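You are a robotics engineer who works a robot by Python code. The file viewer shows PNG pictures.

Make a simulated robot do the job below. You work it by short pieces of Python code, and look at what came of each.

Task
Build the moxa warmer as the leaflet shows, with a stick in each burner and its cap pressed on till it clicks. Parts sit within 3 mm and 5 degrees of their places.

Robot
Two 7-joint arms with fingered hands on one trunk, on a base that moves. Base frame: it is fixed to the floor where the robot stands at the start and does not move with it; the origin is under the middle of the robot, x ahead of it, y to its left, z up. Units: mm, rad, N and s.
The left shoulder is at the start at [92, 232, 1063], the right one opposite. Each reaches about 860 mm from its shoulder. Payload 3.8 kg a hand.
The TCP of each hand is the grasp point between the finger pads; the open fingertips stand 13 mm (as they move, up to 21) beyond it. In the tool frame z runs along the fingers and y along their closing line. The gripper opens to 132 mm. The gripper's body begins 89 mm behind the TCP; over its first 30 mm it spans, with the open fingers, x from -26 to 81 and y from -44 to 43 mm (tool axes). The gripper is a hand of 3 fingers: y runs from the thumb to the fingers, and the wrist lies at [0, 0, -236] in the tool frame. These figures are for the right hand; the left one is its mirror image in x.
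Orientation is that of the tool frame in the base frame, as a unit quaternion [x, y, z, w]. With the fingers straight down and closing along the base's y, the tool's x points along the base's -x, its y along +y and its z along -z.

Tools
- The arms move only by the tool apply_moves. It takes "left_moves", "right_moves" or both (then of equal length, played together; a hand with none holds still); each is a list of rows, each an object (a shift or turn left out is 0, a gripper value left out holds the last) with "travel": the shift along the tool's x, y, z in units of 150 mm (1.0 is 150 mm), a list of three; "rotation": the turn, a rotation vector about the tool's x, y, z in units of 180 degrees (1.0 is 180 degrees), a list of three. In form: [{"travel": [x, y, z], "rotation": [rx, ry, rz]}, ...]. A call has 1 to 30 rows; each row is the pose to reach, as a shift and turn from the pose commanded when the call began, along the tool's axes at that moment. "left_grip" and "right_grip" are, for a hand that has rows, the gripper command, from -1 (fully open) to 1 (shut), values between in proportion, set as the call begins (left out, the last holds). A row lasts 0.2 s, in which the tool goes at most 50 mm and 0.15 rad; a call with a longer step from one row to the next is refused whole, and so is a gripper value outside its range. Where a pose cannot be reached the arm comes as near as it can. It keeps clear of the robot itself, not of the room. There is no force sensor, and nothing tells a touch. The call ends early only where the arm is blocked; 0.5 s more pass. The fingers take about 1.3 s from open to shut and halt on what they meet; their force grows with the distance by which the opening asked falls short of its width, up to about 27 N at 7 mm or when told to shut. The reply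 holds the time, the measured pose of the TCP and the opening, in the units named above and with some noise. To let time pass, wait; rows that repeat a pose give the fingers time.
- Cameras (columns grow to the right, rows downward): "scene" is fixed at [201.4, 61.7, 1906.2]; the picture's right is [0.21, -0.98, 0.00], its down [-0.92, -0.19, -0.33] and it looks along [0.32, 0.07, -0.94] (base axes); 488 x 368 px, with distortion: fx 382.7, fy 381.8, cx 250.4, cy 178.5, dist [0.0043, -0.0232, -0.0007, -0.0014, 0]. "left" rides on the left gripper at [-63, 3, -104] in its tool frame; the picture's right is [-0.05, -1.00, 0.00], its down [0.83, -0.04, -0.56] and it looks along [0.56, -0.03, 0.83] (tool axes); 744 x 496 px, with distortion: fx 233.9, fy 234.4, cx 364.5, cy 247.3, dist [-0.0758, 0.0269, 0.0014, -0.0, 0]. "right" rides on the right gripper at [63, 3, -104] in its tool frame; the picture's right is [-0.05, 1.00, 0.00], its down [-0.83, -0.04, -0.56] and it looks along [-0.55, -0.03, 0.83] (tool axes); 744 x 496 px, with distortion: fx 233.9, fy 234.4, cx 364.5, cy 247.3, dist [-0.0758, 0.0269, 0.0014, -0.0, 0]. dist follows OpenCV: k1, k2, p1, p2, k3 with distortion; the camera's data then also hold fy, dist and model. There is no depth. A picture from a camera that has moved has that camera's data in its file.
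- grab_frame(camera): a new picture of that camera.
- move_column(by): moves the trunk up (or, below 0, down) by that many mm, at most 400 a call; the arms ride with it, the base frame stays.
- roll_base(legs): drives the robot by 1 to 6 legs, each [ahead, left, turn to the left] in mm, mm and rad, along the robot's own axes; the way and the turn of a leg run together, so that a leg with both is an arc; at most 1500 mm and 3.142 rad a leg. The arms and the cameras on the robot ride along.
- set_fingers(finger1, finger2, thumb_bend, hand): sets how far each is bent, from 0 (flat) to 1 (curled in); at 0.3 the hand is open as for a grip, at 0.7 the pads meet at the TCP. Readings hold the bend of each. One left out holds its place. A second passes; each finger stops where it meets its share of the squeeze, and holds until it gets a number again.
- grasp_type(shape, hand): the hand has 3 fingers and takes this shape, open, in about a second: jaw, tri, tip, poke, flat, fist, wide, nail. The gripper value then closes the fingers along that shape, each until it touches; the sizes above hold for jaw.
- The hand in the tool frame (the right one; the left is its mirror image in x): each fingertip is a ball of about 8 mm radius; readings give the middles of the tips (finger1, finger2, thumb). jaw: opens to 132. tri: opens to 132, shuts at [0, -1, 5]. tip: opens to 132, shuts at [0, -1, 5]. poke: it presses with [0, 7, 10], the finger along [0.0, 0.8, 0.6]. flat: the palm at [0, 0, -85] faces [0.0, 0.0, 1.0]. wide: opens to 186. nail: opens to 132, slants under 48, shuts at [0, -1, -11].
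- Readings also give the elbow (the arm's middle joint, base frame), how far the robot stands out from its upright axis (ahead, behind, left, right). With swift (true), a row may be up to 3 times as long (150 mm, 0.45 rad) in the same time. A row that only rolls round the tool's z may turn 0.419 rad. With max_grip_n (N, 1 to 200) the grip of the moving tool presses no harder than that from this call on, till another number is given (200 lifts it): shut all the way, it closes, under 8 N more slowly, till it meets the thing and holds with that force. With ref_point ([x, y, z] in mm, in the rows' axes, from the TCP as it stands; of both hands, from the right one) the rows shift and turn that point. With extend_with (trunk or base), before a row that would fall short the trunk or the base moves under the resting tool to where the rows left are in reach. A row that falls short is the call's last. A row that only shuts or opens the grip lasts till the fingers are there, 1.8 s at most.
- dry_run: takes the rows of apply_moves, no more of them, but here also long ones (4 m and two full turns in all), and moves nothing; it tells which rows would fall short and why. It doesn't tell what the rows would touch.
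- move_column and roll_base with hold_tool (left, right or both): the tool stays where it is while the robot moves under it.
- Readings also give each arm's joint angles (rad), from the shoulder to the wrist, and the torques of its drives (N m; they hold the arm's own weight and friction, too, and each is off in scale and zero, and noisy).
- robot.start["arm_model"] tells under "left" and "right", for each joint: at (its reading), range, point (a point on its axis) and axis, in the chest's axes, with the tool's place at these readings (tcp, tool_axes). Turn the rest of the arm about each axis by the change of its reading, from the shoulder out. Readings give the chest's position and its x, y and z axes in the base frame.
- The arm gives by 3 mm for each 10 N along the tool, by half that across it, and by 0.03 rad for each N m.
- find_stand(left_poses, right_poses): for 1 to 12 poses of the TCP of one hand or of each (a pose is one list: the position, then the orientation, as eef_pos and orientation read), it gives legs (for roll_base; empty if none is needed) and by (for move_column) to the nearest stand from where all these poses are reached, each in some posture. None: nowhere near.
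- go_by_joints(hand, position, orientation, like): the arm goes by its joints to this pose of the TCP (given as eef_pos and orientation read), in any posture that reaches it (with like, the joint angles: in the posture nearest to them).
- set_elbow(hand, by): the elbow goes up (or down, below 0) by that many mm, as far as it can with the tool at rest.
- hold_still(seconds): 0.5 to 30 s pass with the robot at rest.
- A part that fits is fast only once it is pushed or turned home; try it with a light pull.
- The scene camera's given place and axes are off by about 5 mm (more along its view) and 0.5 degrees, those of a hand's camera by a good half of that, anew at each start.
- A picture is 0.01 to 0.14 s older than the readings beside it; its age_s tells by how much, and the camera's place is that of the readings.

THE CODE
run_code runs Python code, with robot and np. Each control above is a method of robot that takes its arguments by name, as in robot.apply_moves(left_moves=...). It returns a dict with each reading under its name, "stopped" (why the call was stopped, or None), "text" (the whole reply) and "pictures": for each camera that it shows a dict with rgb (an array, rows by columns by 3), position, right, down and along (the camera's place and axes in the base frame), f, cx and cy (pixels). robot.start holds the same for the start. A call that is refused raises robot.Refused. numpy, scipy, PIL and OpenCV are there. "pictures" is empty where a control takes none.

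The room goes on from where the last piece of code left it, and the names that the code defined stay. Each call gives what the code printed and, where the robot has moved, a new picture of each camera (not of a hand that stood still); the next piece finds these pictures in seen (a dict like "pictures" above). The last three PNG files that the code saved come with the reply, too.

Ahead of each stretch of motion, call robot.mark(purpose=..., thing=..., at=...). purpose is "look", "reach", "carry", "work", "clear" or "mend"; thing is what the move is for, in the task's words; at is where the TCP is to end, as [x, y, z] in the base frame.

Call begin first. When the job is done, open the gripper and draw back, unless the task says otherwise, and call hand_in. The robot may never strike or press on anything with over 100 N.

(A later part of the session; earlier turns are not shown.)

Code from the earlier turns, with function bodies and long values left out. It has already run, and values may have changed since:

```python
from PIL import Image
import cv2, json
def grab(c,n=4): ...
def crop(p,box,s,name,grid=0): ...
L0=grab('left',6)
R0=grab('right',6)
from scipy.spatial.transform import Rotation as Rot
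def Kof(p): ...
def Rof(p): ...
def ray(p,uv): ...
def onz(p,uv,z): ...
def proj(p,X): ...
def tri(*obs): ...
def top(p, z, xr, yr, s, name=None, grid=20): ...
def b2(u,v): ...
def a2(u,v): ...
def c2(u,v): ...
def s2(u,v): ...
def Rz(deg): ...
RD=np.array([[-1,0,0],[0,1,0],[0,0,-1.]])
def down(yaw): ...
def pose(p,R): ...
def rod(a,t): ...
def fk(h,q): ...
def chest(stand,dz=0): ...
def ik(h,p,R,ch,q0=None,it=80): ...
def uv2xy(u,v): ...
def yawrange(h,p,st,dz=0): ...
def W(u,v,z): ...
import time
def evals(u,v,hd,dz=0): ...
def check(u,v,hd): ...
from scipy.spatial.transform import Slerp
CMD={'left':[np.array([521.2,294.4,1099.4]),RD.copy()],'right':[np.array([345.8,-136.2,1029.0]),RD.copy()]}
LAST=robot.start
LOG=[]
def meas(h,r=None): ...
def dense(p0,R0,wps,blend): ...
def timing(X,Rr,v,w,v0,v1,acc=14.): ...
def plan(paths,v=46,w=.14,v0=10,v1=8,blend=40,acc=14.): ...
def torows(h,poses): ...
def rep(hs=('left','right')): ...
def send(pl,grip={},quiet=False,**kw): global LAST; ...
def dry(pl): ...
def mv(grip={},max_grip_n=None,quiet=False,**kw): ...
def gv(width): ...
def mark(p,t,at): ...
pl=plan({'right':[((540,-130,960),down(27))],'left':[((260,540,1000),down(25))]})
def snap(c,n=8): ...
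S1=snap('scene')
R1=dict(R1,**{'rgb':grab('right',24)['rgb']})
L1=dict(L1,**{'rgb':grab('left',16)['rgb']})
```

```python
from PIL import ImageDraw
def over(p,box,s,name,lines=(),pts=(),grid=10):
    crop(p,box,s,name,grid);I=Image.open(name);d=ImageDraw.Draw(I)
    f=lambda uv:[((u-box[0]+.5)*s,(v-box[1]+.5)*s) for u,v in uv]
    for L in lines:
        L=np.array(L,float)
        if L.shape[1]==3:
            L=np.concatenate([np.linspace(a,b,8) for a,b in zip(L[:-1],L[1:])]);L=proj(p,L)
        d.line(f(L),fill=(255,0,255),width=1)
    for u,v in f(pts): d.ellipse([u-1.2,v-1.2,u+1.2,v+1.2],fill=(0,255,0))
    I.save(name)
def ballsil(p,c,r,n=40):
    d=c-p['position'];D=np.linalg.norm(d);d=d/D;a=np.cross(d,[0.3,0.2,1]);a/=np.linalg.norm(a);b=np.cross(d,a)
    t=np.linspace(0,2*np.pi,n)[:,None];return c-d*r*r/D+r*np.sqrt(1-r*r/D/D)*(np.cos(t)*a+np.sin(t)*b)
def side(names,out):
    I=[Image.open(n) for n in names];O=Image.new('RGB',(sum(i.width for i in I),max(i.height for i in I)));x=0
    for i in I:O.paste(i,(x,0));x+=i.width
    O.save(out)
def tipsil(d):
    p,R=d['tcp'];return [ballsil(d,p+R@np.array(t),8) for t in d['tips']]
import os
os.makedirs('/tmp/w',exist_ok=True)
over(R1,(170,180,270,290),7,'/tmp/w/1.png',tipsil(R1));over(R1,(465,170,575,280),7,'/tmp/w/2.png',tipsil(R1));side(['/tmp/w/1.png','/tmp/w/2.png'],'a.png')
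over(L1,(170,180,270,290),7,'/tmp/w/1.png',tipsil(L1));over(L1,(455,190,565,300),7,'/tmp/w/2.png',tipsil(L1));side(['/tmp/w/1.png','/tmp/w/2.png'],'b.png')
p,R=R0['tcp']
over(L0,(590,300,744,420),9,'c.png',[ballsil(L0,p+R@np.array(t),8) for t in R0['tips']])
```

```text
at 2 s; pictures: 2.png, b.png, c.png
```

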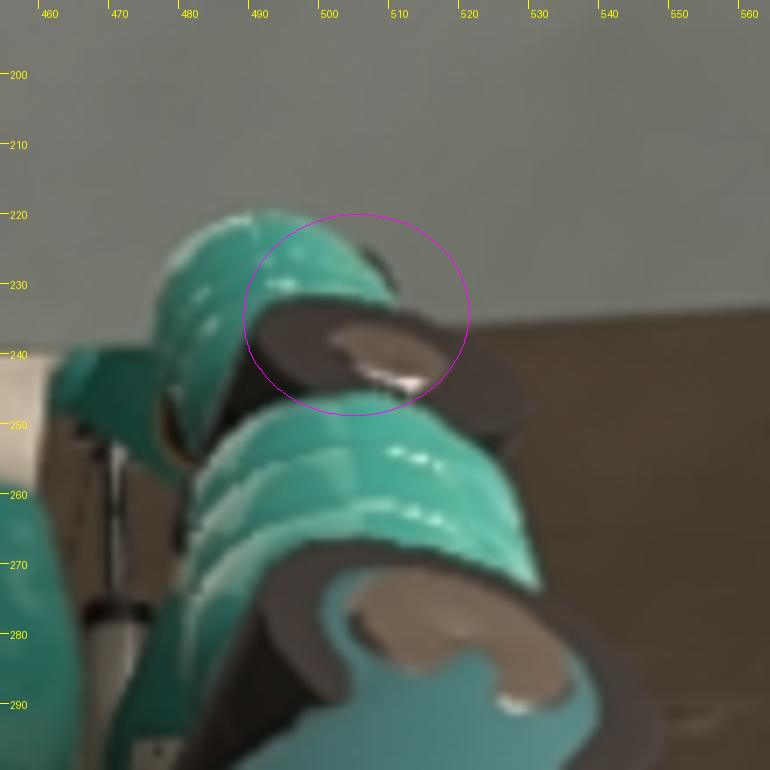

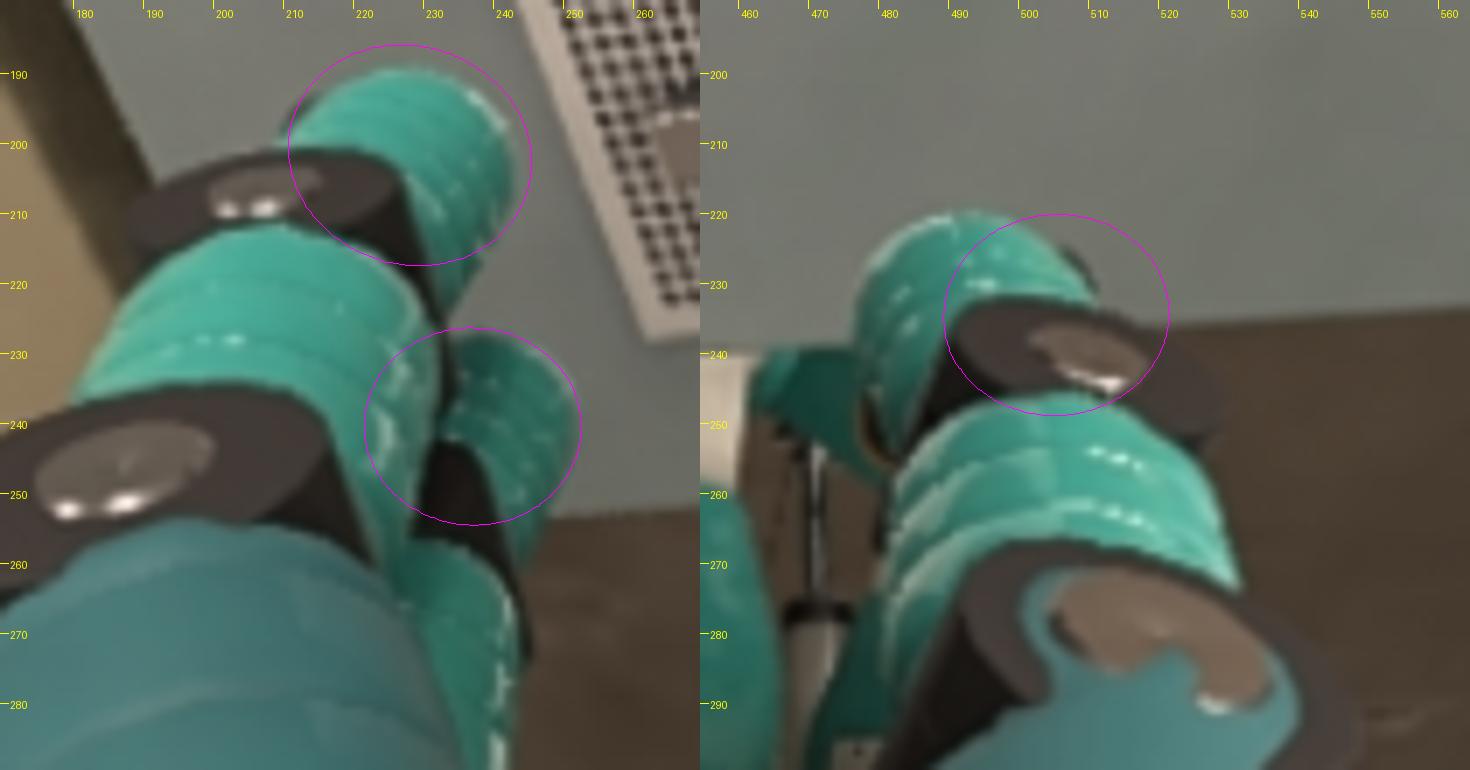

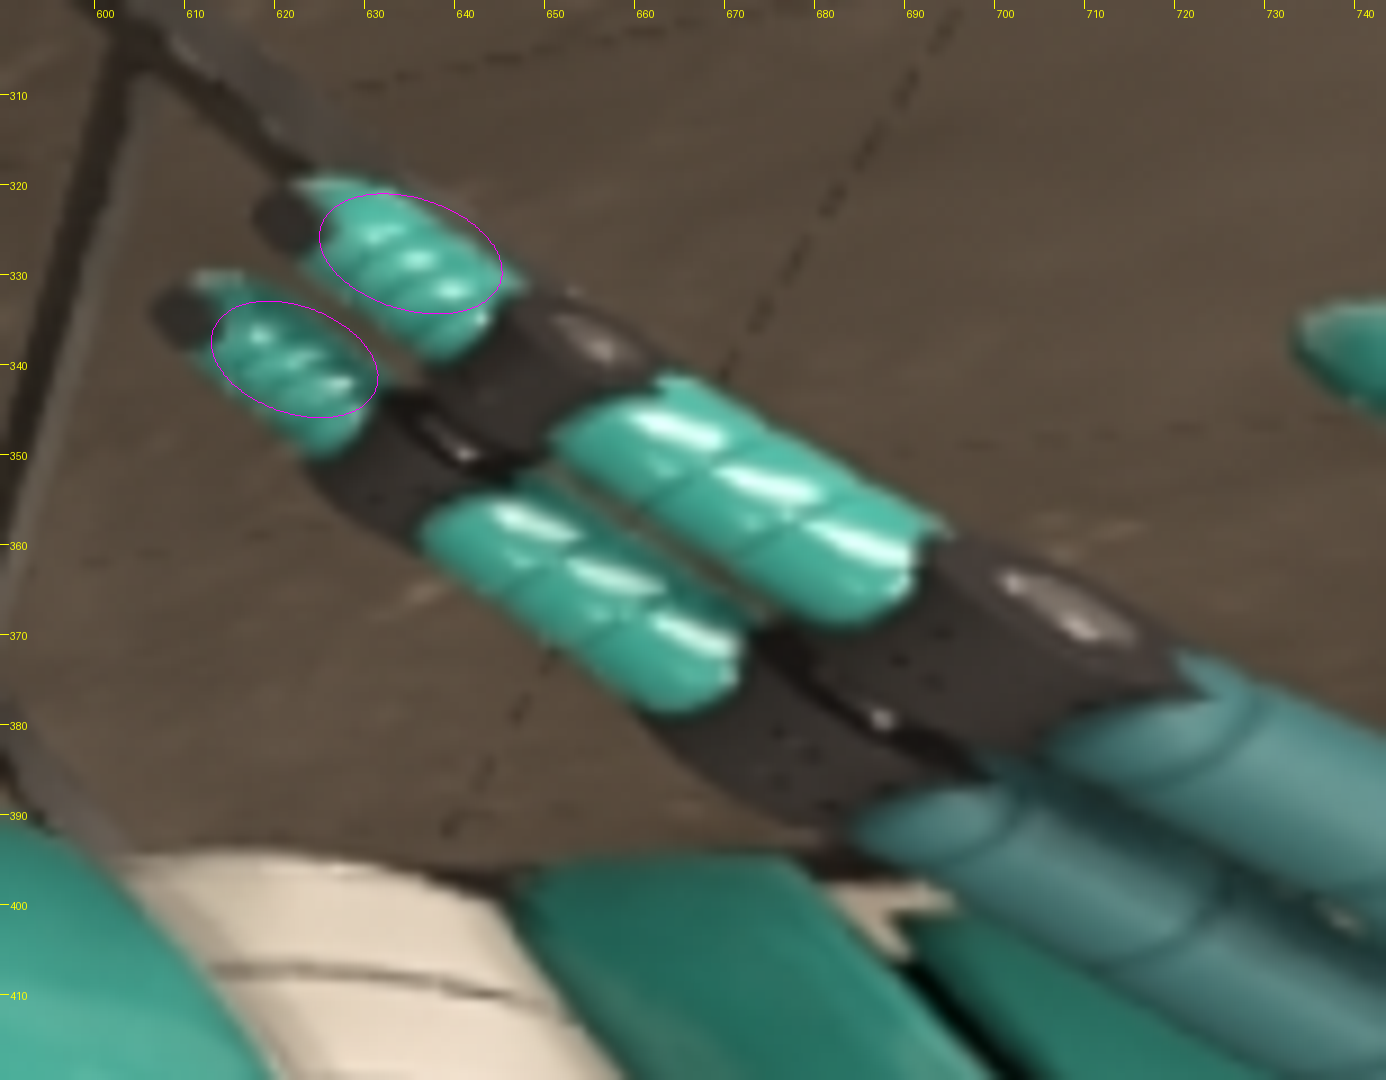

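```python
from scipy.ndimage import map_coordinates, gaussian_filter1d
PAR={}   # name -> value
PRI={}   # name -> (mean,sigma)
def setp(name,val,sig=None):
    PAR[name]=np.atleast_1d(np.array(val,float))
    if sig is not None: PRI[name]=(PAR[name].copy(),np.broadcast_to(np.array(sig,float),PAR[name].shape).copy())
for c,s in(('left',4),('right',4),('scene',8)): setp('cam_'+c,np.zeros(6),[s,s,s*1.5,.5,.5,.5])
V={}
def addview(n,d,h):
    d['h']=h;d['name']=n;d['Rg']=Rof(d);V[n]=d;setp('v_'+n,np.zeros(6),[.15]*3+[.03]*3 if h!='scene' else 1e-3)
for n,d,h in(('R0',R0,'right'),('R1',R1,'right'),('L0',L0,'left'),('L1',L1,'left'),('S1',S1,'scene')):addview(n,d,h)
def rv(x): return cv2.Rodrigues(np.radians(np.array(x,float)))[0]
def cam(d,P=None):
    P=P or PAR;c=P['cam_'+d['h']];v=P.get('v_'+d.get('name',''),np.zeros(6));Rg=d['Rg'] if 'Rg' in d else Rof(d)
    R=Rg@rv(c[3:])@rv(v[3:]);o=dict(d);o['position']=d['position']+Rg@c[:3]+v[:3];o['right'],o['down'],o['along']=R.T;return o
MOUNT={'right':(np.array([63.1,3.6,-103.9]),Rot.from_rotvec(np.radians([-25.79,-27.35,89.98])).as_matrix()),
       'left':(np.array([-62.3,3.8,-104.4]),Rot.from_rotvec(np.radians([-25.85,27.35,-89.92])).as_matrix())}
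def vtcp(d):
    t,M=MOUNT[d['h']];R=Rof(d)@M.T;return d['position']-R@t,R
def chan(img,k):
    f=img.astype(np.float32)
    return {'y':f[...,0]-f[...,2],'g':f.mean(2),'r':f[...,0]-f[...,1],'t':f[...,1]-f[...,0],'R':f[...,0],'G':f[...,1]-f[...,2]}[k]
# a curve = dict(X pts, T tangents, O outward dirs, ch channel, pol +1 inside high / -1 inside low / 0 any)
def seg(a,b,o,ch,pol,n=12,m=1.5):
    a=np.array(a,float);b=np.array(b,float);L=np.linalg.norm(b-a);s=np.linspace(m/L,1-m/L,n)[:,None]
    return dict(X=a+(b-a)*s,T=np.tile((b-a)/L,(n,1)),O=np.tile(np.array(o,float),(n,1)),ch=ch,pol=pol)
def rect(cx,cy,z,lx,ly,ch,pol,step=5,m=2.,sides=(0,1,2,3),n=None):
    C=[(cx+lx/2,cy-ly/2,z),(cx+lx/2,cy+ly/2,z),(cx-lx/2,cy+ly/2,z),(cx-lx/2,cy-ly/2,z)];O=[(1,0,0),(0,1,0),(-1,0,0),(0,-1,0)]
    return [seg(C[i],C[(i+1)%4],O[i],ch,pol,n[i%2],m) for i in sides]
def circ(c,r,ch,pol,n=24):
    t=np.arange(n)/n*2*np.pi;O=np.c_[np.cos(t),np.sin(t),0*t]
    return dict(X=np.array(c)+r*O,T=np.c_[-np.sin(t),np.cos(t),0*t],O=O,ch=ch,pol=pol)
def xf(cs,p,R): return [dict(c,X=c['X']@R.T+p,T=c['T']@R.T,O=c['O']@R.T) for c in cs]
def p6(v): return v[:3],rv([0,0,v[3]])@(rv([v[4],v[5],0]) if len(v)>4 else np.eye(3))
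def findedges(d,cs,w,thr=4,mask=True,keep=None):
    p=cam(d);out=[];s=np.arange(-w-2,w+2.01,.25);H,Wd=d['rgb'].shape[:2];teal=chan(d['rgb'],'t')
    for c in cs:
        u=proj(p,c['X']);t=proj(p,c['X']+.2*c['T'])-u;t/=np.linalg.norm(t,axis=1)[:,None]+1e-12;n=np.c_[-t[:,1],t[:,0]]
        n*=np.sign(((proj(p,c['X']+.2*c['O'])-u)*n).sum(1)+1e-12)[:,None]
        S=u[:,None]+n[:,None]*s[None,:,None]
        def prof(im): return np.mean([map_coordinates(im,[S[...,1]+k*t[:,1:],S[...,0]+k*t[:,:1]],order=1,mode='nearest') for k in(-1,0,1)],0)
        if c['ch']=='c':
            g=np.sqrt(sum(gaussian_filter1d(prof(d['rgb'][...,k].astype(np.float32)),2,axis=1,order=1)**2 for k in range(3))/3)*4
        else:
            g=-gaussian_filter1d(prof(chan(d['rgb'],c['ch'])),2,axis=1,order=1)*4;g=g*c['pol'] if c['pol'] else np.abs(g)
        gw=g*np.exp(-.5*(s/(1.3*w))**2);gw[:,np.abs(s)>w]=-1e9;k=gw.argmax(1);i=np.arange(len(k))
        for _ in range(2): k=(k+np.argmax(np.c_[g[i,k-1],g[i,k],g[i,k+1]],1)-1).clip(2,len(s)-3)
        a,b,e=g[i,k-1],g[i,k],g[i,k+1];off=s[k]+.25*np.clip(.5*(a-e)/(a-2*b+e-1e-9),-1,1)
        ok=(b>thr)&(b>=a)&(b>=e)&(u[:,0]>4)&(u[:,0]<Wd-5)&(u[:,1]>4)&(u[:,1]<H-5)
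        if mask and not c.get('nomask'):
            ok&=prof(teal).max(1)<18
            if 'mask' in d: ok&=d['mask'][u[:,1].clip(0,H-1).astype(int),u[:,0].clip(0,Wd-1).astype(int)]==0
        if 'vis' in c: ok&=c['vis']
        if keep is not None: ok&=keep(u)
        out.append((u+n*off[:,None],n,ok))
    return [np.concatenate(x) for x in zip(*out)]
def fit(obs,free,ws=(5,3,1.5,1.5),sig=.4,extra=None,verbose=True):
    # obs: list of (view name, model function(P,view)->curves[, keep])
    free=[k for k in dict.fromkeys(free)];ix=np.cumsum([0]+[len(PAR[k]) for k in free])
    def unpack(x):
        P=dict(PAR)
        for k,a,b in zip(free,ix[:-1],ix[1:]):P[k]=x[a:b]
        return P
    for w in ws:
        E=[findedges(V[o[0]],o[1](PAR,V[o[0]]),w,keep=o[2] if len(o)>2 else None) for o in obs]
        class Spy(dict):
            def __getitem__(s,k): s.used.add(k);return dict.__getitem__(s,k)
            def get(s,k,d=None): s.used.add(k);return dict.get(s,k,d)
        def r1(j,P):
            o=obs[j];d=V[o[0]];u,n,ok=E[j];X=np.concatenate([c['X'] for c in o[1](P,d)])[ok]
            return ((proj(cam(d,P),X)-u[ok])*n[ok]).sum(1) if ok.any() else np.zeros(0)
        dep=[]
        for j in range(len(obs)):
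            S=Spy(PAR);S.used=set();r1(j,S);dep.append(S.used)
        x=np.concatenate([PAR[k] for k in free])
        for it in range(4):
            P=unpack(x);H=np.zeros((len(x),len(x)));g=np.zeros(len(x));RS=[]
            for j in range(len(obs)):
                r=r1(j,P);RS.append(r)
                if not len(r):continue
                J=np.zeros((len(r),len(x)))
                for k,a,b in zip(free,ix[:-1],ix[1:]):
                    if k in dep[j]:
                        for i in range(a,b):
                            y=x.copy();y[i]+=.01;J[:,i]=(r1(j,unpack(y))-r)/.01
                sc=max(w/3,.4);wt=1/(1+(r/sc)**2)/(sig**2*4)
                H+=J.T@(J*wt[:,None]);g+=J.T@(r*wt)
            for k,a,b in zip(free,ix[:-1],ix[1:]):
                m,s=PRI.get(k,(PAR[k],np.full(b-a,30.)));H[a:b,a:b]+=np.diag(1/s**2);g[a:b]+=(x[a:b]-m)/s**2
            if extra:
                r=extra(P);J=np.array([(extra(unpack(x+.01*e))-r)/.01 for e in np.eye(len(x))]).T;H+=J.T@J;g+=J.T@r
            x=x-np.linalg.solve(H,g)
        PAR.update({k:v.copy() for k,v in unpack(x).items() if k in free})
    sd=np.sqrt(np.diag(np.linalg.inv(H)))
    if verbose:
        print('; '.join('%s/%s n=%d/%d med=%.2f'%(o[0],getattr(o[1],'__name__','')[:8],len(r),len(e[2]),np.median(np.abs(r)) if len(r) else 0) for o,r,e in zip(obs,RS,E)))
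        for k,a,b in zip(free,ix[:-1],ix[1:]):
            if verbose>1 or not k.startswith('v_'):print(' ',k,PAR[k],'+-',sd[a:b])
    return E
def ovimg(d,fs,box=None,s=None,E=None,size=1400,extra=(),grid=10,pad=12):
    p=cam(d);cs=sum([f(PAR,d) for f in fs],[]);U=[proj(p,c['X']) for c in cs]
    H,Wd=d['rgb'].shape[:2]
    if box is None:
        A=np.concatenate(U);box=(int(max(0,A[:,0].min()-pad)),int(max(0,A[:,1].min()-pad)),int(min(Wd,A[:,0].max()+pad)),int(min(H,A[:,1].max()+pad)))
    s=s or min(size/(box[2]-box[0]),size*.8/(box[3]-box[1]))
    I=Image.fromarray(d['rgb']).crop(box);I=I.resize((int(I.width*s),int(I.height*s)),Image.BICUBIC);dr=ImageDraw.Draw(I)
    f=lambda uv:[((u-box[0]+.5)*s,(v-box[1]+.5)*s) for u,v in uv]
    for u in U:
        for a,b in f(u):dr.ellipse([a-1,b-1,a+1,b+1],fill=(255,0,255))
    for L in extra:
        L=np.array(L,float);L=np.concatenate([np.linspace(a,b,6) for a,b in zip(L[:-1],L[1:])]);dr.line(f(proj(p,L)),fill=(0,255,255))
    if grid:
        for x in range((box[0]//grid+1)*grid,box[2],grid):
            X=(x-box[0]+.5)*s;dr.line([(X,0),(X,6)],fill=(255,255,0));dr.text((X+2,6),str(x),fill=(255,255,0))
        for y in range((box[1]//grid+1)*grid,box[3],grid):
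            Y=(y-box[1]+.5)*s;dr.line([(0,Y),(6,Y)],fill=(255,255,0));dr.text((8,Y-4),str(y),fill=(255,255,0))
    return I
def hcat(I,name=None):
    O=Image.new('RGB',(sum(i.width for i in I),max(i.height for i in I)));x=0
    for i in I:O.paste(i,(x,0));x+=i.width
    if name:O.save(name)
    return O
def vcat(I,name=None):
    O=Image.new('RGB',(max(i.width for i in I),sum(i.height for i in I)));x=0
    for i in I:O.paste(i,(0,x));x+=i.height
    if name:O.save(name)
    return O
# base: local x across (short), y along (long)
setp('base',[558,-109,807,29.3]);setp('based',[153,213,56,8.6,190,38.5,90,62])
def m_base(P,d,key='base',rec=True):
    w,l,gx,gw,gl,ry,rw,rl=P['based'];cs=rect(0,0,0,w,l,'y',1,n=(40,28))
    for s in(1,-1):
        cs+=rect(s*gx,0,0,gw,gl,'R',-1,n=(30,2),m=2.5)
        if rec:cs+=rect(0,s*ry,0,rw,rl,'y',-1,n=(10,14),m=3)
    return xf(cs,*p6(P[key]))
setp('meshR',[632,-259,797,25]);setp('meshL',[207,585,797,27]);setp('meshd',[87,58])
def mk_mesh(key):
    def m_mesh(P,d): return xf(rect(0,0,0,*P['meshd'],'R',1,n=(14,20)),*p6(P[key]))
    return m_mesh
setp('lid',[557,229,812,25]);setp('lidd',[189,143,42,28,28])
def m_lid(P,d,key='lid'):
    l,w,hx,hy,hd=P['lidd'];cs=rect(0,0,0,l,w,'y',1,n=(24,32))
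    for a in(1,-1):
        for b in(1,-1):cs.append(circ((a*hx,b*hy,0),hd/2,'y',-1,20))
    return xf(cs,*p6(P[key]))
# finger masks for the open hand (same in every picture of that camera)
def polymask(polys):
    m=np.zeros((496,744),np.uint8)
    for q in polys:cv2.fillPoly(m,[np.array(q,np.int32)],1)
    return m
R0['mask']=R1['mask']=polymask([[(225,218),(247,232),(243,300),(280,440),(460,430),(488,290),(479,235),(490,195),(508,182),(560,200),(604,255),(660,496),(100,496),(155,300),(182,240)]])
L0['mask']=L1['mask']=polymask([[(228,185),(256,235),(250,300),(275,395),(440,395),(473,230),(492,215),(535,240),(552,300),(548,410),(680,496),(60,496),(155,410),(153,250),(184,202)]])
mR,mL=mk_mesh('meshR'),mk_mesh('meshL')
hcat([ovimg(R1,[m_base,mR],size=750),ovimg(R0,[m_base,mR],size=750)],'a.png');hcat([ovimg(L0,[m_base,m_lid],size=1000),ovimg(L1,[mL],size=500)],'b.png');ovimg(S1,[m_base,m_lid,mL],size=1400).save('c.png')
```

```text
at 2 s; pictures: a.png, b.png, c.png
```

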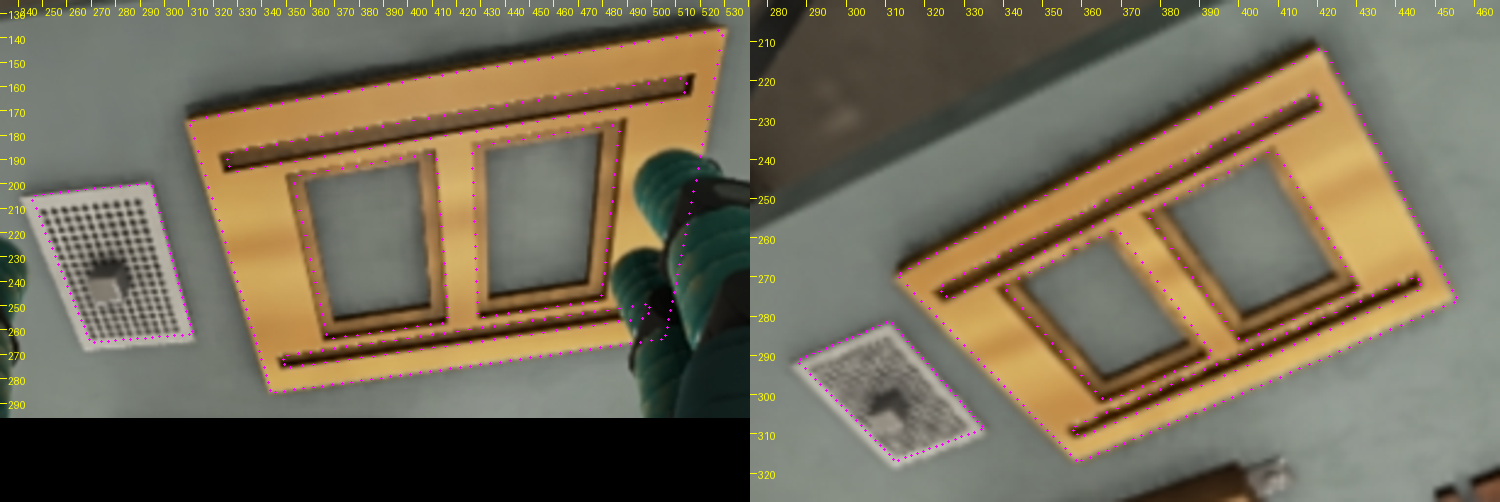

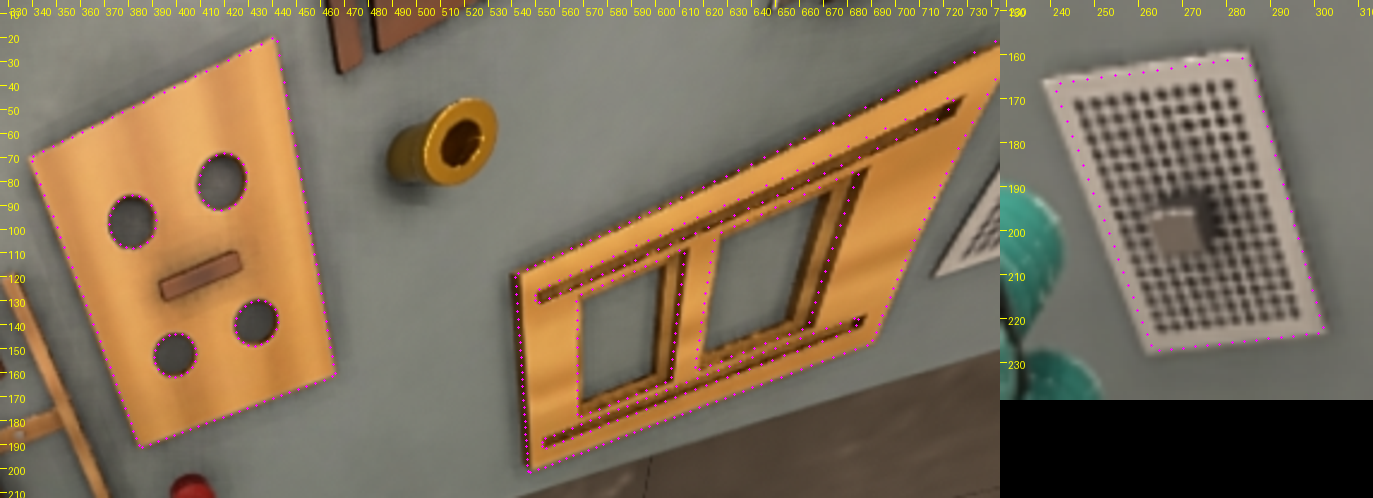

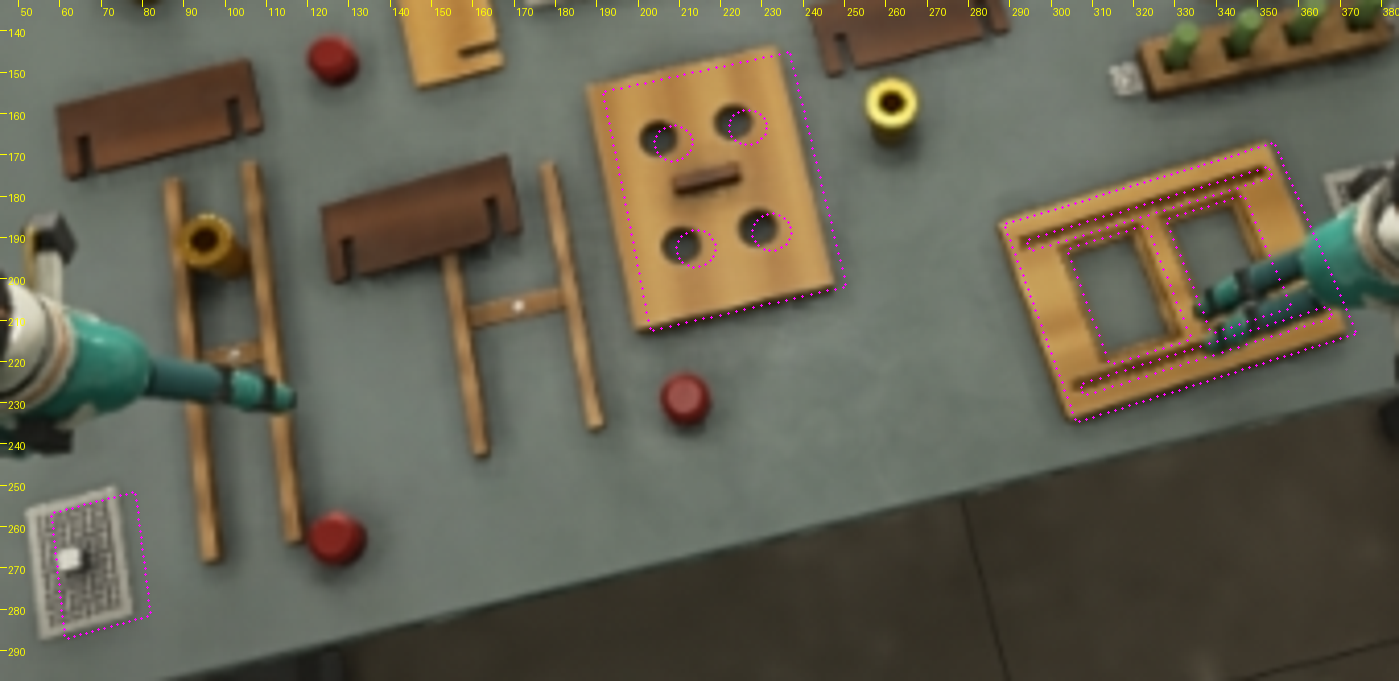

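```python
# walls: local x along length, y toward the slotted edge, z normal; origin = middle of the upper face
setp('longd',[189,64,77,8.8,30,8]);setp('crossd',[141,57,56,8.8,27,8])
def wallcurves(dims,slots,ch,z=0,pol=1):
    L,H,sx,sw,sd,t=dims;cs=[seg((-L/2,-H/2,z),(L/2,-H/2,z),(0,-1,0),ch,pol,36)]
    for s in(1,-1):cs.append(seg((s*L/2,-H/2,z),(s*L/2,H/2,z),(s,0,0),ch,pol,14))
    xs=[-L/2]+[k*sx for k in slots]+[L/2]
    for i,(a,b) in enumerate(zip(xs[:-1],xs[1:])):
        a2=a+(sw/2+2 if i else 0);b2=b-(sw/2+2 if i<len(xs)-2 else 0)
        cs.append(seg((a2,H/2,z),(b2,H/2,z),(0,1,0),ch,pol,2 if i in(0,len(xs)-2) else 36//(len(slots)-1),1.5))
    for k in slots:
        for s in(1,-1):cs.append(seg((k*sx+s*sw/2,H/2-sd,z),(k*sx+s*sw/2,H/2-2,z),(-s,0,0),ch,pol,5,2))
        cs.append(seg((k*sx-sw/2,H/2-sd,z),(k*sx+sw/2,H/2-sd,z),(0,1,0),ch,pol,2,3))
    return cs
def mk_wall(key,kind):
    def m_wall(P,d):
        return xf(wallcurves(P[kind+'d'],(-1,0,1) if kind=='long' else(-1,1),'R' if kind=='long' else 'r'),*p6(P[key]))
    return m_wall
def tip_arcs(P,d):
    p,R=vtcp(d);c=cam(d,P);cs=[];Rc=Rof(c)
    for j,t in enumerate(d['tips']):
        C=p+R@np.array(t);dv=C-c['position'];D=np.linalg.norm(dv);dv/=D;r=P['rtip'][0]
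        a=Rc[:,0]-dv*(Rc[:,0]@dv);a/=np.linalg.norm(a);b=np.cross(a,dv)
        a=a*(-np.sign((t[1])*(R[:,1]@a)))
        th=np.radians(np.linspace(0,100,12))[:,None];O=np.cos(th)*a+np.sin(th)*b
        cs.append(dict(X=C-dv*r*r/D+r*O,T=-np.sin(th)*a+np.cos(th)*b,O=O,ch='t',pol=1,nomask=True))
    return cs
setp('rtip',8,.3)
L0['tips']=L1['tips']=R0['tips']=R1['tips']=None
R0['tips']=R1['tips']=[[12,74,5],[-12,74,5],[0,-75,4]];L0['tips']=L1['tips']=[[-12,74,5],[12,74,5],[0,-75,4]]
setp('longR',[886,-113,803,11.5]);setp('longL',[688,467,803,205.5]);setp('crA',[723,110,803,115]);setp('crC',[527,633,803,118]);setp('crB',[488,425,812,115,0,0])
wR,wL,wA,wB,wC=mk_wall('longR','long'),mk_wall('longL','long'),mk_wall('crA','cross'),mk_wall('crB','cross'),mk_wall('crC','cross')
# scene camera first, on the lid, base and mesh
fit([('S1',m_lid),('S1',mL),('S1',m_base)],['cam_scene'],ws=(6,4,2))
hcat([ovimg(S1,[m_base,m_lid,mL,wR,wL,wA,wB,wC],size=1500)],'a.png')
vcat([ovimg(R1,[tip_arcs],size=1400),ovimg(L1,[tip_arcs],size=1400)],'b.png')
```

```text
S1/m_lid n=192/192 med=0.36; S1/m_mesh n=68/68 med=0.56; S1/m_base n=271/360 med=0.33
  cam_scene [ 2.13  4.07 13.27  0.07  0.3  -0.12] +- [3.27 4.24 0.91 0.21 0.16 0.04]
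at 2 s; pictures: a.png, b.png
```

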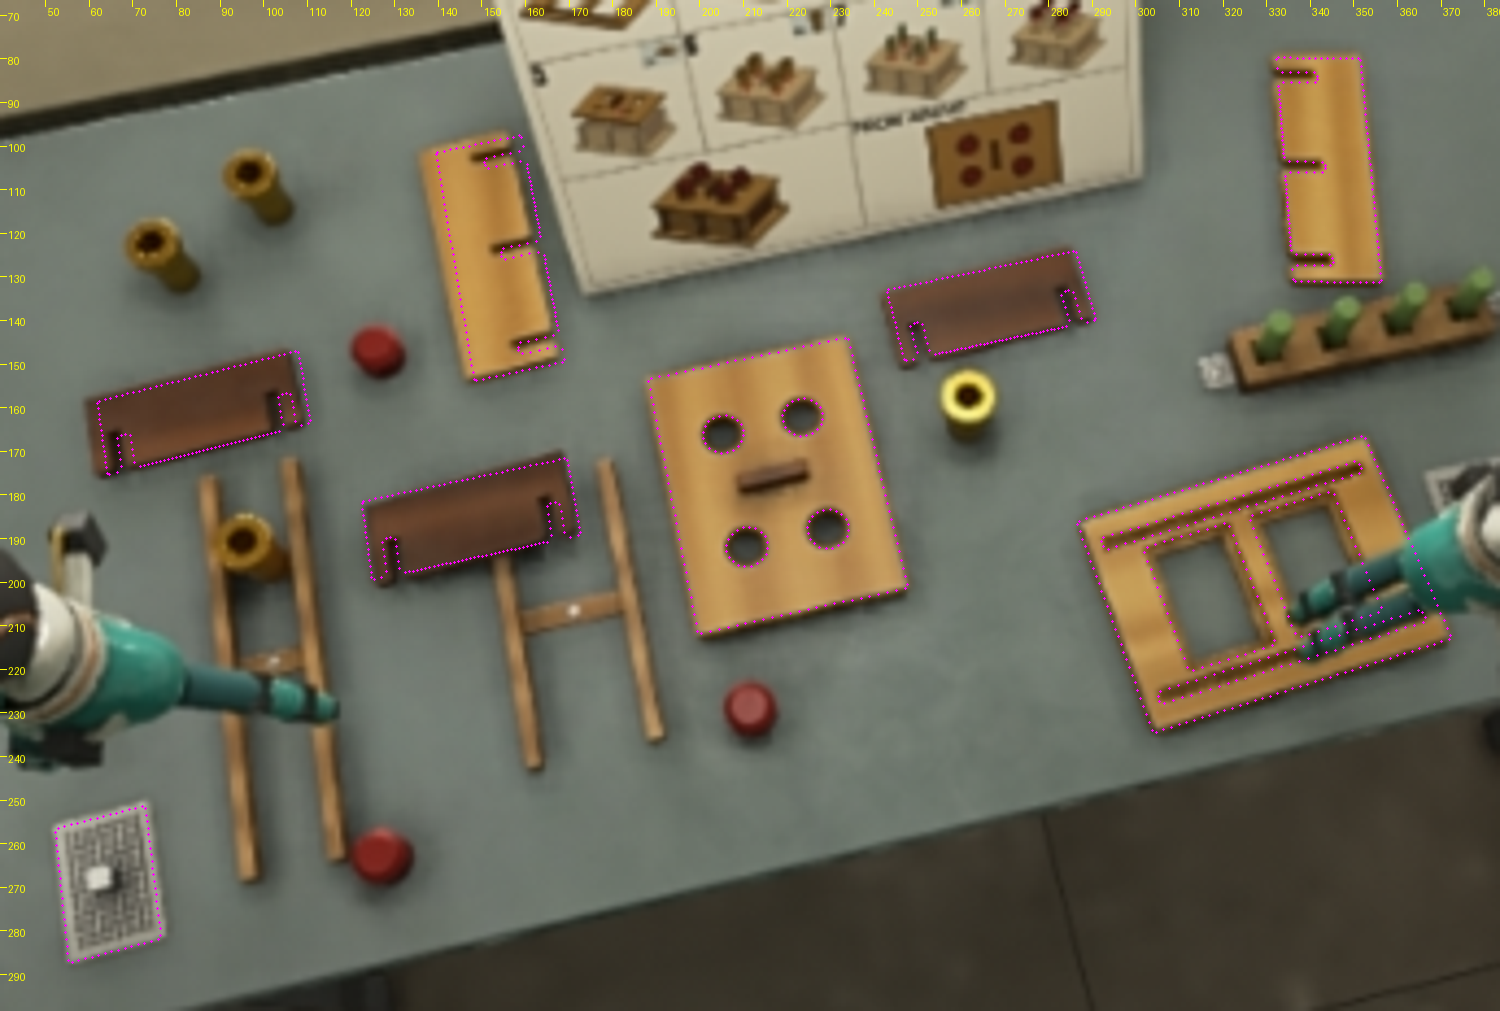

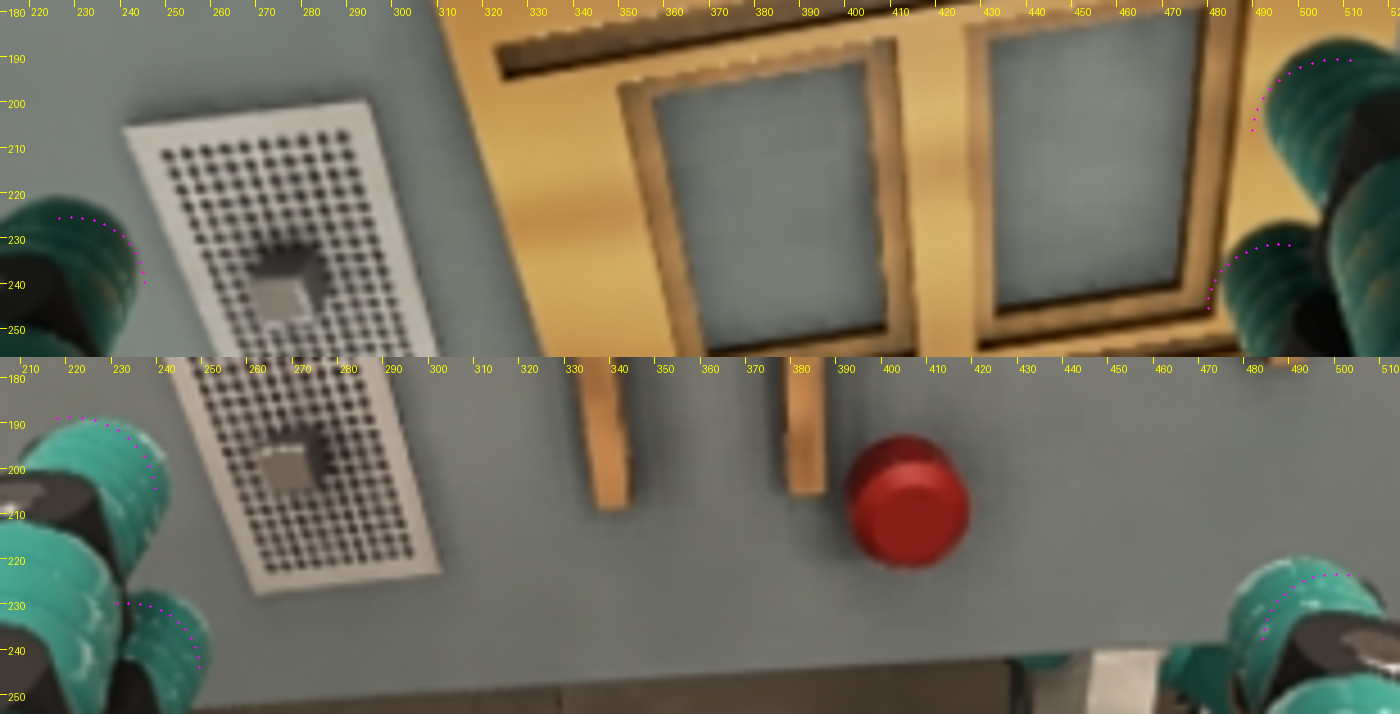

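```python
setp('tipo',[12,74.1,4.9,-75.2,4.0],.3)
def tip_open(P,d):
    a=P['tipo'];s=1 if d['h']=='right' else -1
    return tip_arcs(P,dict(d,tips=[[s*a[0],a[1],a[2]],[-s*a[0],a[1],a[2]],[0,a[3],a[4]]]))
setp('tableZ',795)
PAR['longL'][:2]+=[3,6];PAR['crC'][:2]+=[0,5]
fit([('R1',tip_open),('L1',tip_open)],['cam_right','cam_left'],ws=(7,5,3,2))
obs=[('R1',tip_open),('L1',tip_open),('R0',m_base),('R1',m_base),('L0',m_base),('S1',m_base),('R0',mR),('R1',mR),('L1',mL),('S1',mL),('L0',m_lid),('S1',m_lid),('L1',m_lid),('R1',m_lid),('R0',m_lid),
     ('S1',wR),('S1',wL),('L0',wL),('R0',wL),('S1',wC),('L0',wC),('S1',wA),('R1',wA)]
free=['cam_right','cam_left','cam_scene','rtip','tipo','base','based','meshR','meshL','meshd','lid','lidd','longR','longL','longd','crA','crC','crossd']+['v_'+n for n in V]
t0=time.time();fit(obs,free,ws=(4,2.5,1.5,1.5),verbose=2);print(time.time()-t0)
hcat([ovimg(R1,[m_base,mR],size=900),ovimg(R1,[m_lid],size=600)],'a.png');ovimg(L0,[m_base,m_lid,wC,wL,wB],size=1500).save('b.png')
```

```text
R1/tip_open n=35/36 med=0.19; L1/tip_open n=36/36 med=0.23
  cam_right [-0.87  1.45  2.23 -0.24  0.23  0.09] +- [1.22 0.95 0.32 0.44 0.42 0.12]
  cam_left [ 2.08  1.22 -5.67 -0.31 -0.27  0.18] +- [1.28 1.02 0.33 0.44 0.43 0.12]
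R1/tip_open n=34/36 med=0.14; L1/tip_open n=36/36 med=0.19; R0/m_base n=335/360 med=0.16; R1/m_base n=286/360 med=0.13; L0/m_base n=303/360 med=0.13; S1/m_base n=269/360 med=0.15; R0/m_mesh n=68/68 med=0.05; R1/m_mesh n=68/68 med=0.09; L1/m_mesh n=68/68 med=0.07; S1/m_mesh n=68/68 med=0.06; L0/m_lid n=192/192 med=0.07; S1/m_lid n=192/192 med=0.21; L1/m_lid n=46/192 med=0.11; R1/m_lid n=114/192 med=0.10; R0/m_lid n=51/192 med=0.06; S1/m_wall n=140/140 med=0.10; S1/m_wall n=140/140 med=0.08; L0/m_wall n=58/140 med=0.08; R0/m_wall n=118/140 med=0.12; S1/m_wall n=127/128 med=0.09; L0/m_wall n=124/128 med=0.09; S1/m_wall n=123/128 med=0.11; R1/m_wall n=47/128 med=0.14
  cam_right [ 0.32  1.59  2.29 -0.25 -0.02  0.3 ] +- [0.34 0.37 0.62 0.06 0.05 0.05]
  cam_left [ 1.48  1.59 -5.83 -0.17 -0.14 -0.11] +- [0.36 0.43 0.64 0.09 0.06 0.05]
  cam_scene [ 4.11 -8.15  5.69 -0.42  0.23 -0.11] +- [2.84 3.05 1.08 0.15 0.14 0.05]
  rtip [7.92] +- [0.24]
  tipo [ 11.66  74.18   4.62 -75.09   4.29] +- [0.12 0.29 0.27 0.29 0.27]
  base [ 558.9  -110.46  812.16   29.17] +- [0.29 0.31 0.65 0.07]
  based [150.92 210.79  55.09   8.63 191.3   35.47  89.43  55.76] +- [0.23 0.25 0.09 0.14 0.5  0.16 0.4  0.3 ]
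  meshR [ 632.98 -257.96  804.27   24.61] +- [0.79 0.44 1.16 0.29]
  meshL [208.35 586.16 802.9   27.19] +- [0.67 0.51 1.32 0.31]
  meshd [89.64 61.53] +- [0.38 0.29]
  lid [557.45 229.82 816.7   25.26] +- [0.32 0.34 0.66 0.09]
  lidd [190.08 144.14  41.89  28.01  27.85] +- [0.28 0.23 0.14 0.14 0.19]
  longR [ 890.41 -113.3   804.06   12.37] +- [3.62 1.08 5.94 0.33]
  longL [688.97 475.98 808.01 207.46] +- [0.63 0.61 0.9  0.16]
  longd [189.94  65.95  78.05   8.49  30.04   8.  ] +- [ 0.78  0.25  0.4   0.43  0.45 30.  ]
  crA [722.53 112.26 807.57 117.55] +- [0.57 0.54 0.87 0.41]
  crC [526.68 642.08 806.14 117.79] +- [0.58 0.9  1.22 0.15]
  crossd [145.53  60.32  55.11   9.02  30.62   8.  ] +- [ 0.52  0.24  0.28  0.51  0.49 30.  ]
  v_R0 [ 0.12  0.17  0.06 -0.03  0.05  0.02] +- [0.14 0.14 0.14 0.03 0.02 0.03]
  v_R1 [-0.05 -0.2  -0.06  0.03 -0.05 -0.02] +- [0.14 0.14 0.14 0.03 0.02 0.03]
  v_L0 [-0.05  0.1   0.01 -0.01 -0.02 -0.02] +- [0.14 0.14 0.14 0.03 0.03 0.03]
  v_L1 [ 0.08 -0.08 -0.    0.01  0.02  0.02] +- [0.14 0.14 0.14 0.03 0.03 0.03]
  v_S1 [ 0. -0.  0. -0.  0. -0.] +- [0. 0. 0. 0. 0. 0.]
13.62661075592041
at 2 s; pictures: a.png, b.png
```

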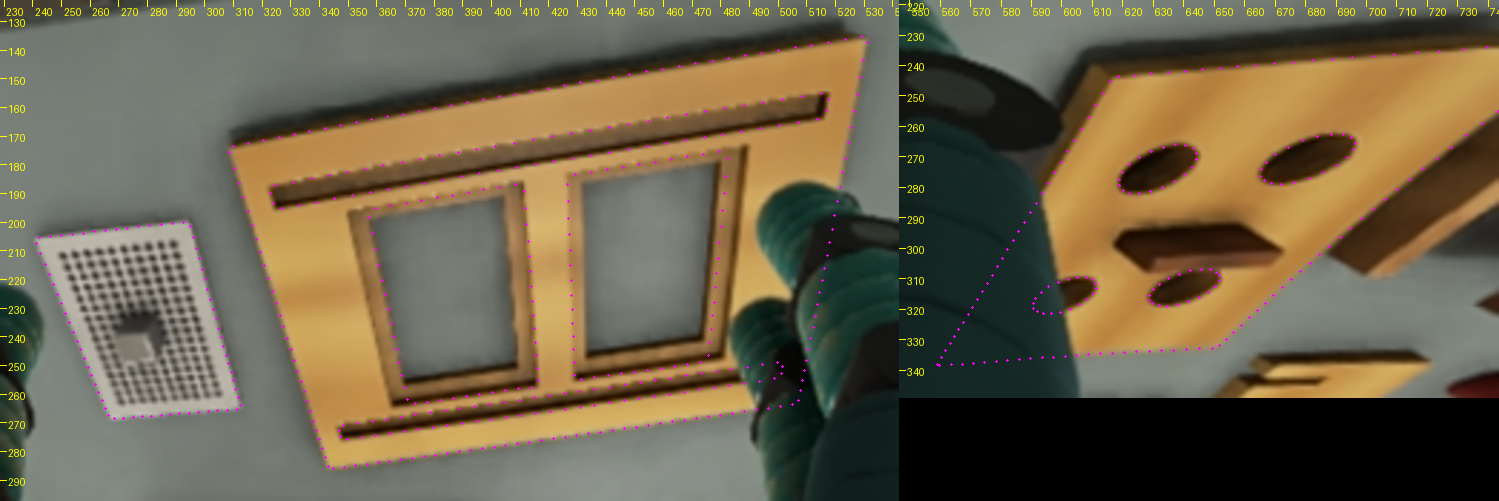

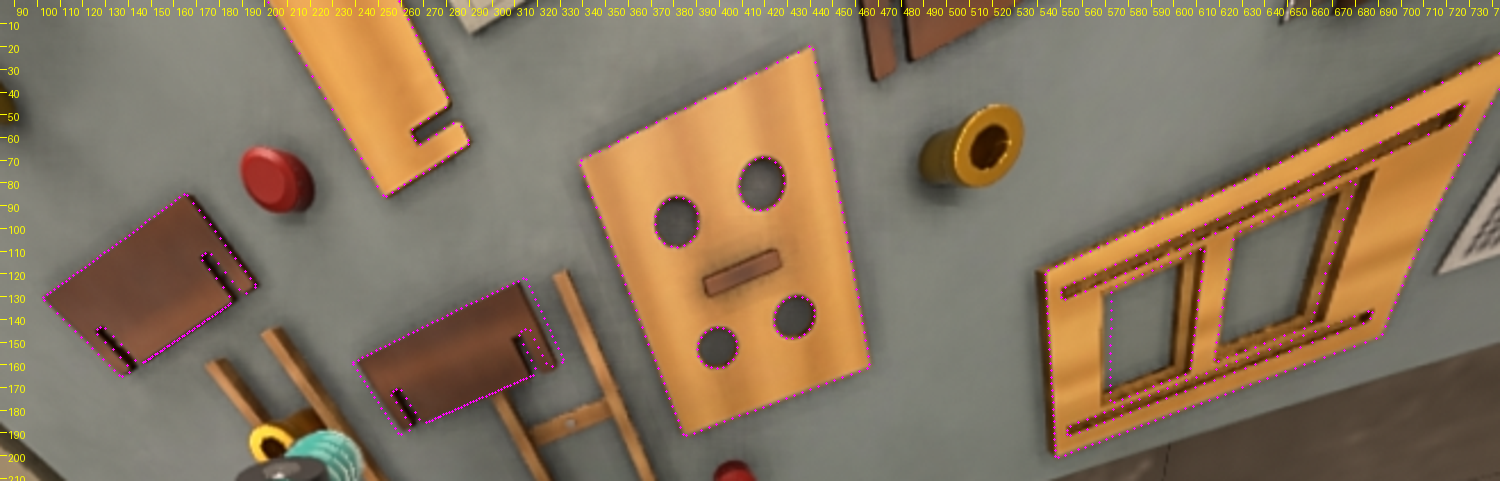

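```python
PAR['based'][5:]=[39,91,63]
def m_base(P,d,key='base',rec=True):
    w,l,gx,gw,gl,ry,rw,rl=P['based'];cs=rect(0,0,0,w,l,'R',1,n=(40,28))
    for s in(1,-1):
        cs+=rect(s*gx,0,0,gw,gl,'R',-1,n=(30,2),m=2.5)
        if rec:cs+=rect(0,s*ry,0,rw,rl,'R',-1,n=(10,14),m=3)
    return xf(cs,*p6(P[key]))
obs=[(a,m_base if f.__name__=='m_base' else f) for a,f in obs]
fit(obs,free,ws=(1.5,1.5))
def box_lines(c,yaw,lx,ly,z0,z1,R=None):
    R=Rz(yaw) if R is None else R;q=np.array([(1,1),(1,-1),(-1,-1),(-1,1),(1,1)])*[lx/2,ly/2]
    A=np.c_[q,np.full(5,z0)]@R.T+c;B=np.c_[q,np.full(5,z1)]@R.T+c
    return [A,B]+[np.array([a,b]) for a,b in zip(A[:4],B[:4])]
def knob(key,h=16,w=12): return box_lines(PAR[key][:3],PAR[key][3],w,w,0,h)
hcat([ovimg(R1,[mR],size=620,extra=knob('meshR')),ovimg(R0,[mR],size=500,extra=knob('meshR')),ovimg(L1,[mL],size=600,extra=knob('meshL'))],'a.png')
ovimg(R1,[m_base],size=1500,extra=box_lines(PAR['base'][:3],PAR['base'][3],150,210,-12,0)).save('b.png')
```

```text
R1/tip_open n=34/36 med=0.18; L1/tip_open n=36/36 med=0.20; R0/m_base n=360/360 med=0.14; R1/m_base n=318/360 med=0.12; L0/m_base n=352/360 med=0.11; S1/m_base n=303/360 med=0.10; R0/m_mesh n=68/68 med=0.06; R1/m_mesh n=68/68 med=0.09; L1/m_mesh n=68/68 med=0.07; S1/m_mesh n=68/68 med=0.07; L0/m_lid n=192/192 med=0.07; S1/m_lid n=192/192 med=0.22; L1/m_lid n=46/192 med=0.11; R1/m_lid n=114/192 med=0.10; R0/m_lid n=51/192 med=0.06; S1/m_wall n=140/140 med=0.10; S1/m_wall n=140/140 med=0.07; L0/m_wall n=58/140 med=0.09; R0/m_wall n=119/140 med=0.12; S1/m_wall n=127/128 med=0.10; L0/m_wall n=124/128 med=0.09; S1/m_wall n=123/128 med=0.13; R1/m_wall n=47/128 med=0.18
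  cam_right [ 0.28  1.61  2.39 -0.24 -0.    0.31] +- [0.34 0.37 0.62 0.06 0.05 0.05]
  cam_left [ 1.49  1.59 -5.88 -0.18 -0.14 -0.1 ] +- [0.36 0.42 0.64 0.09 0.05 0.05]
  cam_scene [ 3.02 -6.42  6.49 -0.35  0.27 -0.06] +- [2.8  3.03 1.03 0.15 0.13 0.05]
  rtip [7.92] +- [0.24]
  tipo [ 11.66  74.17   4.62 -75.08   4.29] +- [0.12 0.28 0.27 0.29 0.27]
  base [ 558.81 -110.56  812.33   29.16] +- [0.28 0.31 0.65 0.07]
  based [150.31 210.45  55.05   8.63 191.19  39.1   90.66  63.2 ] +- [0.21 0.25 0.09 0.14 0.5  0.1  0.26 0.19]
  meshR [ 632.88 -257.85  804.25   24.62] +- [0.78 0.44 1.15 0.29]
  meshL [208.68 585.96 803.54  27.18] +- [0.66 0.5  1.31 0.31]
  meshd [89.52 61.45] +- [0.38 0.29]
  lid [557.36 229.8  816.77  25.25] +- [0.31 0.33 0.66 0.09]
  lidd [190.05 144.12  41.89  28.    27.85] +- [0.28 0.23 0.14 0.14 0.19]
  longR [ 889.52 -113.15  804.59   12.3 ] +- [3.61 1.07 5.92 0.33]
  longL [688.88 475.87 808.15 207.44] +- [0.62 0.6  0.89 0.16]
  longd [189.88  65.94  78.03   8.49  30.04   8.  ] +- [ 0.78  0.25  0.4   0.43  0.45 30.  ]
  crA [722.27 112.28 807.54 117.57] +- [0.57 0.54 0.87 0.41]
  crC [526.71 641.68 806.58 117.78] +- [0.58 0.9  1.21 0.15]
  crossd [145.49  60.26  55.07   9.    30.59   8.  ] +- [ 0.52  0.24  0.28  0.51  0.49 30.  ]
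at 2 s; pictures: a.png, b.png
```

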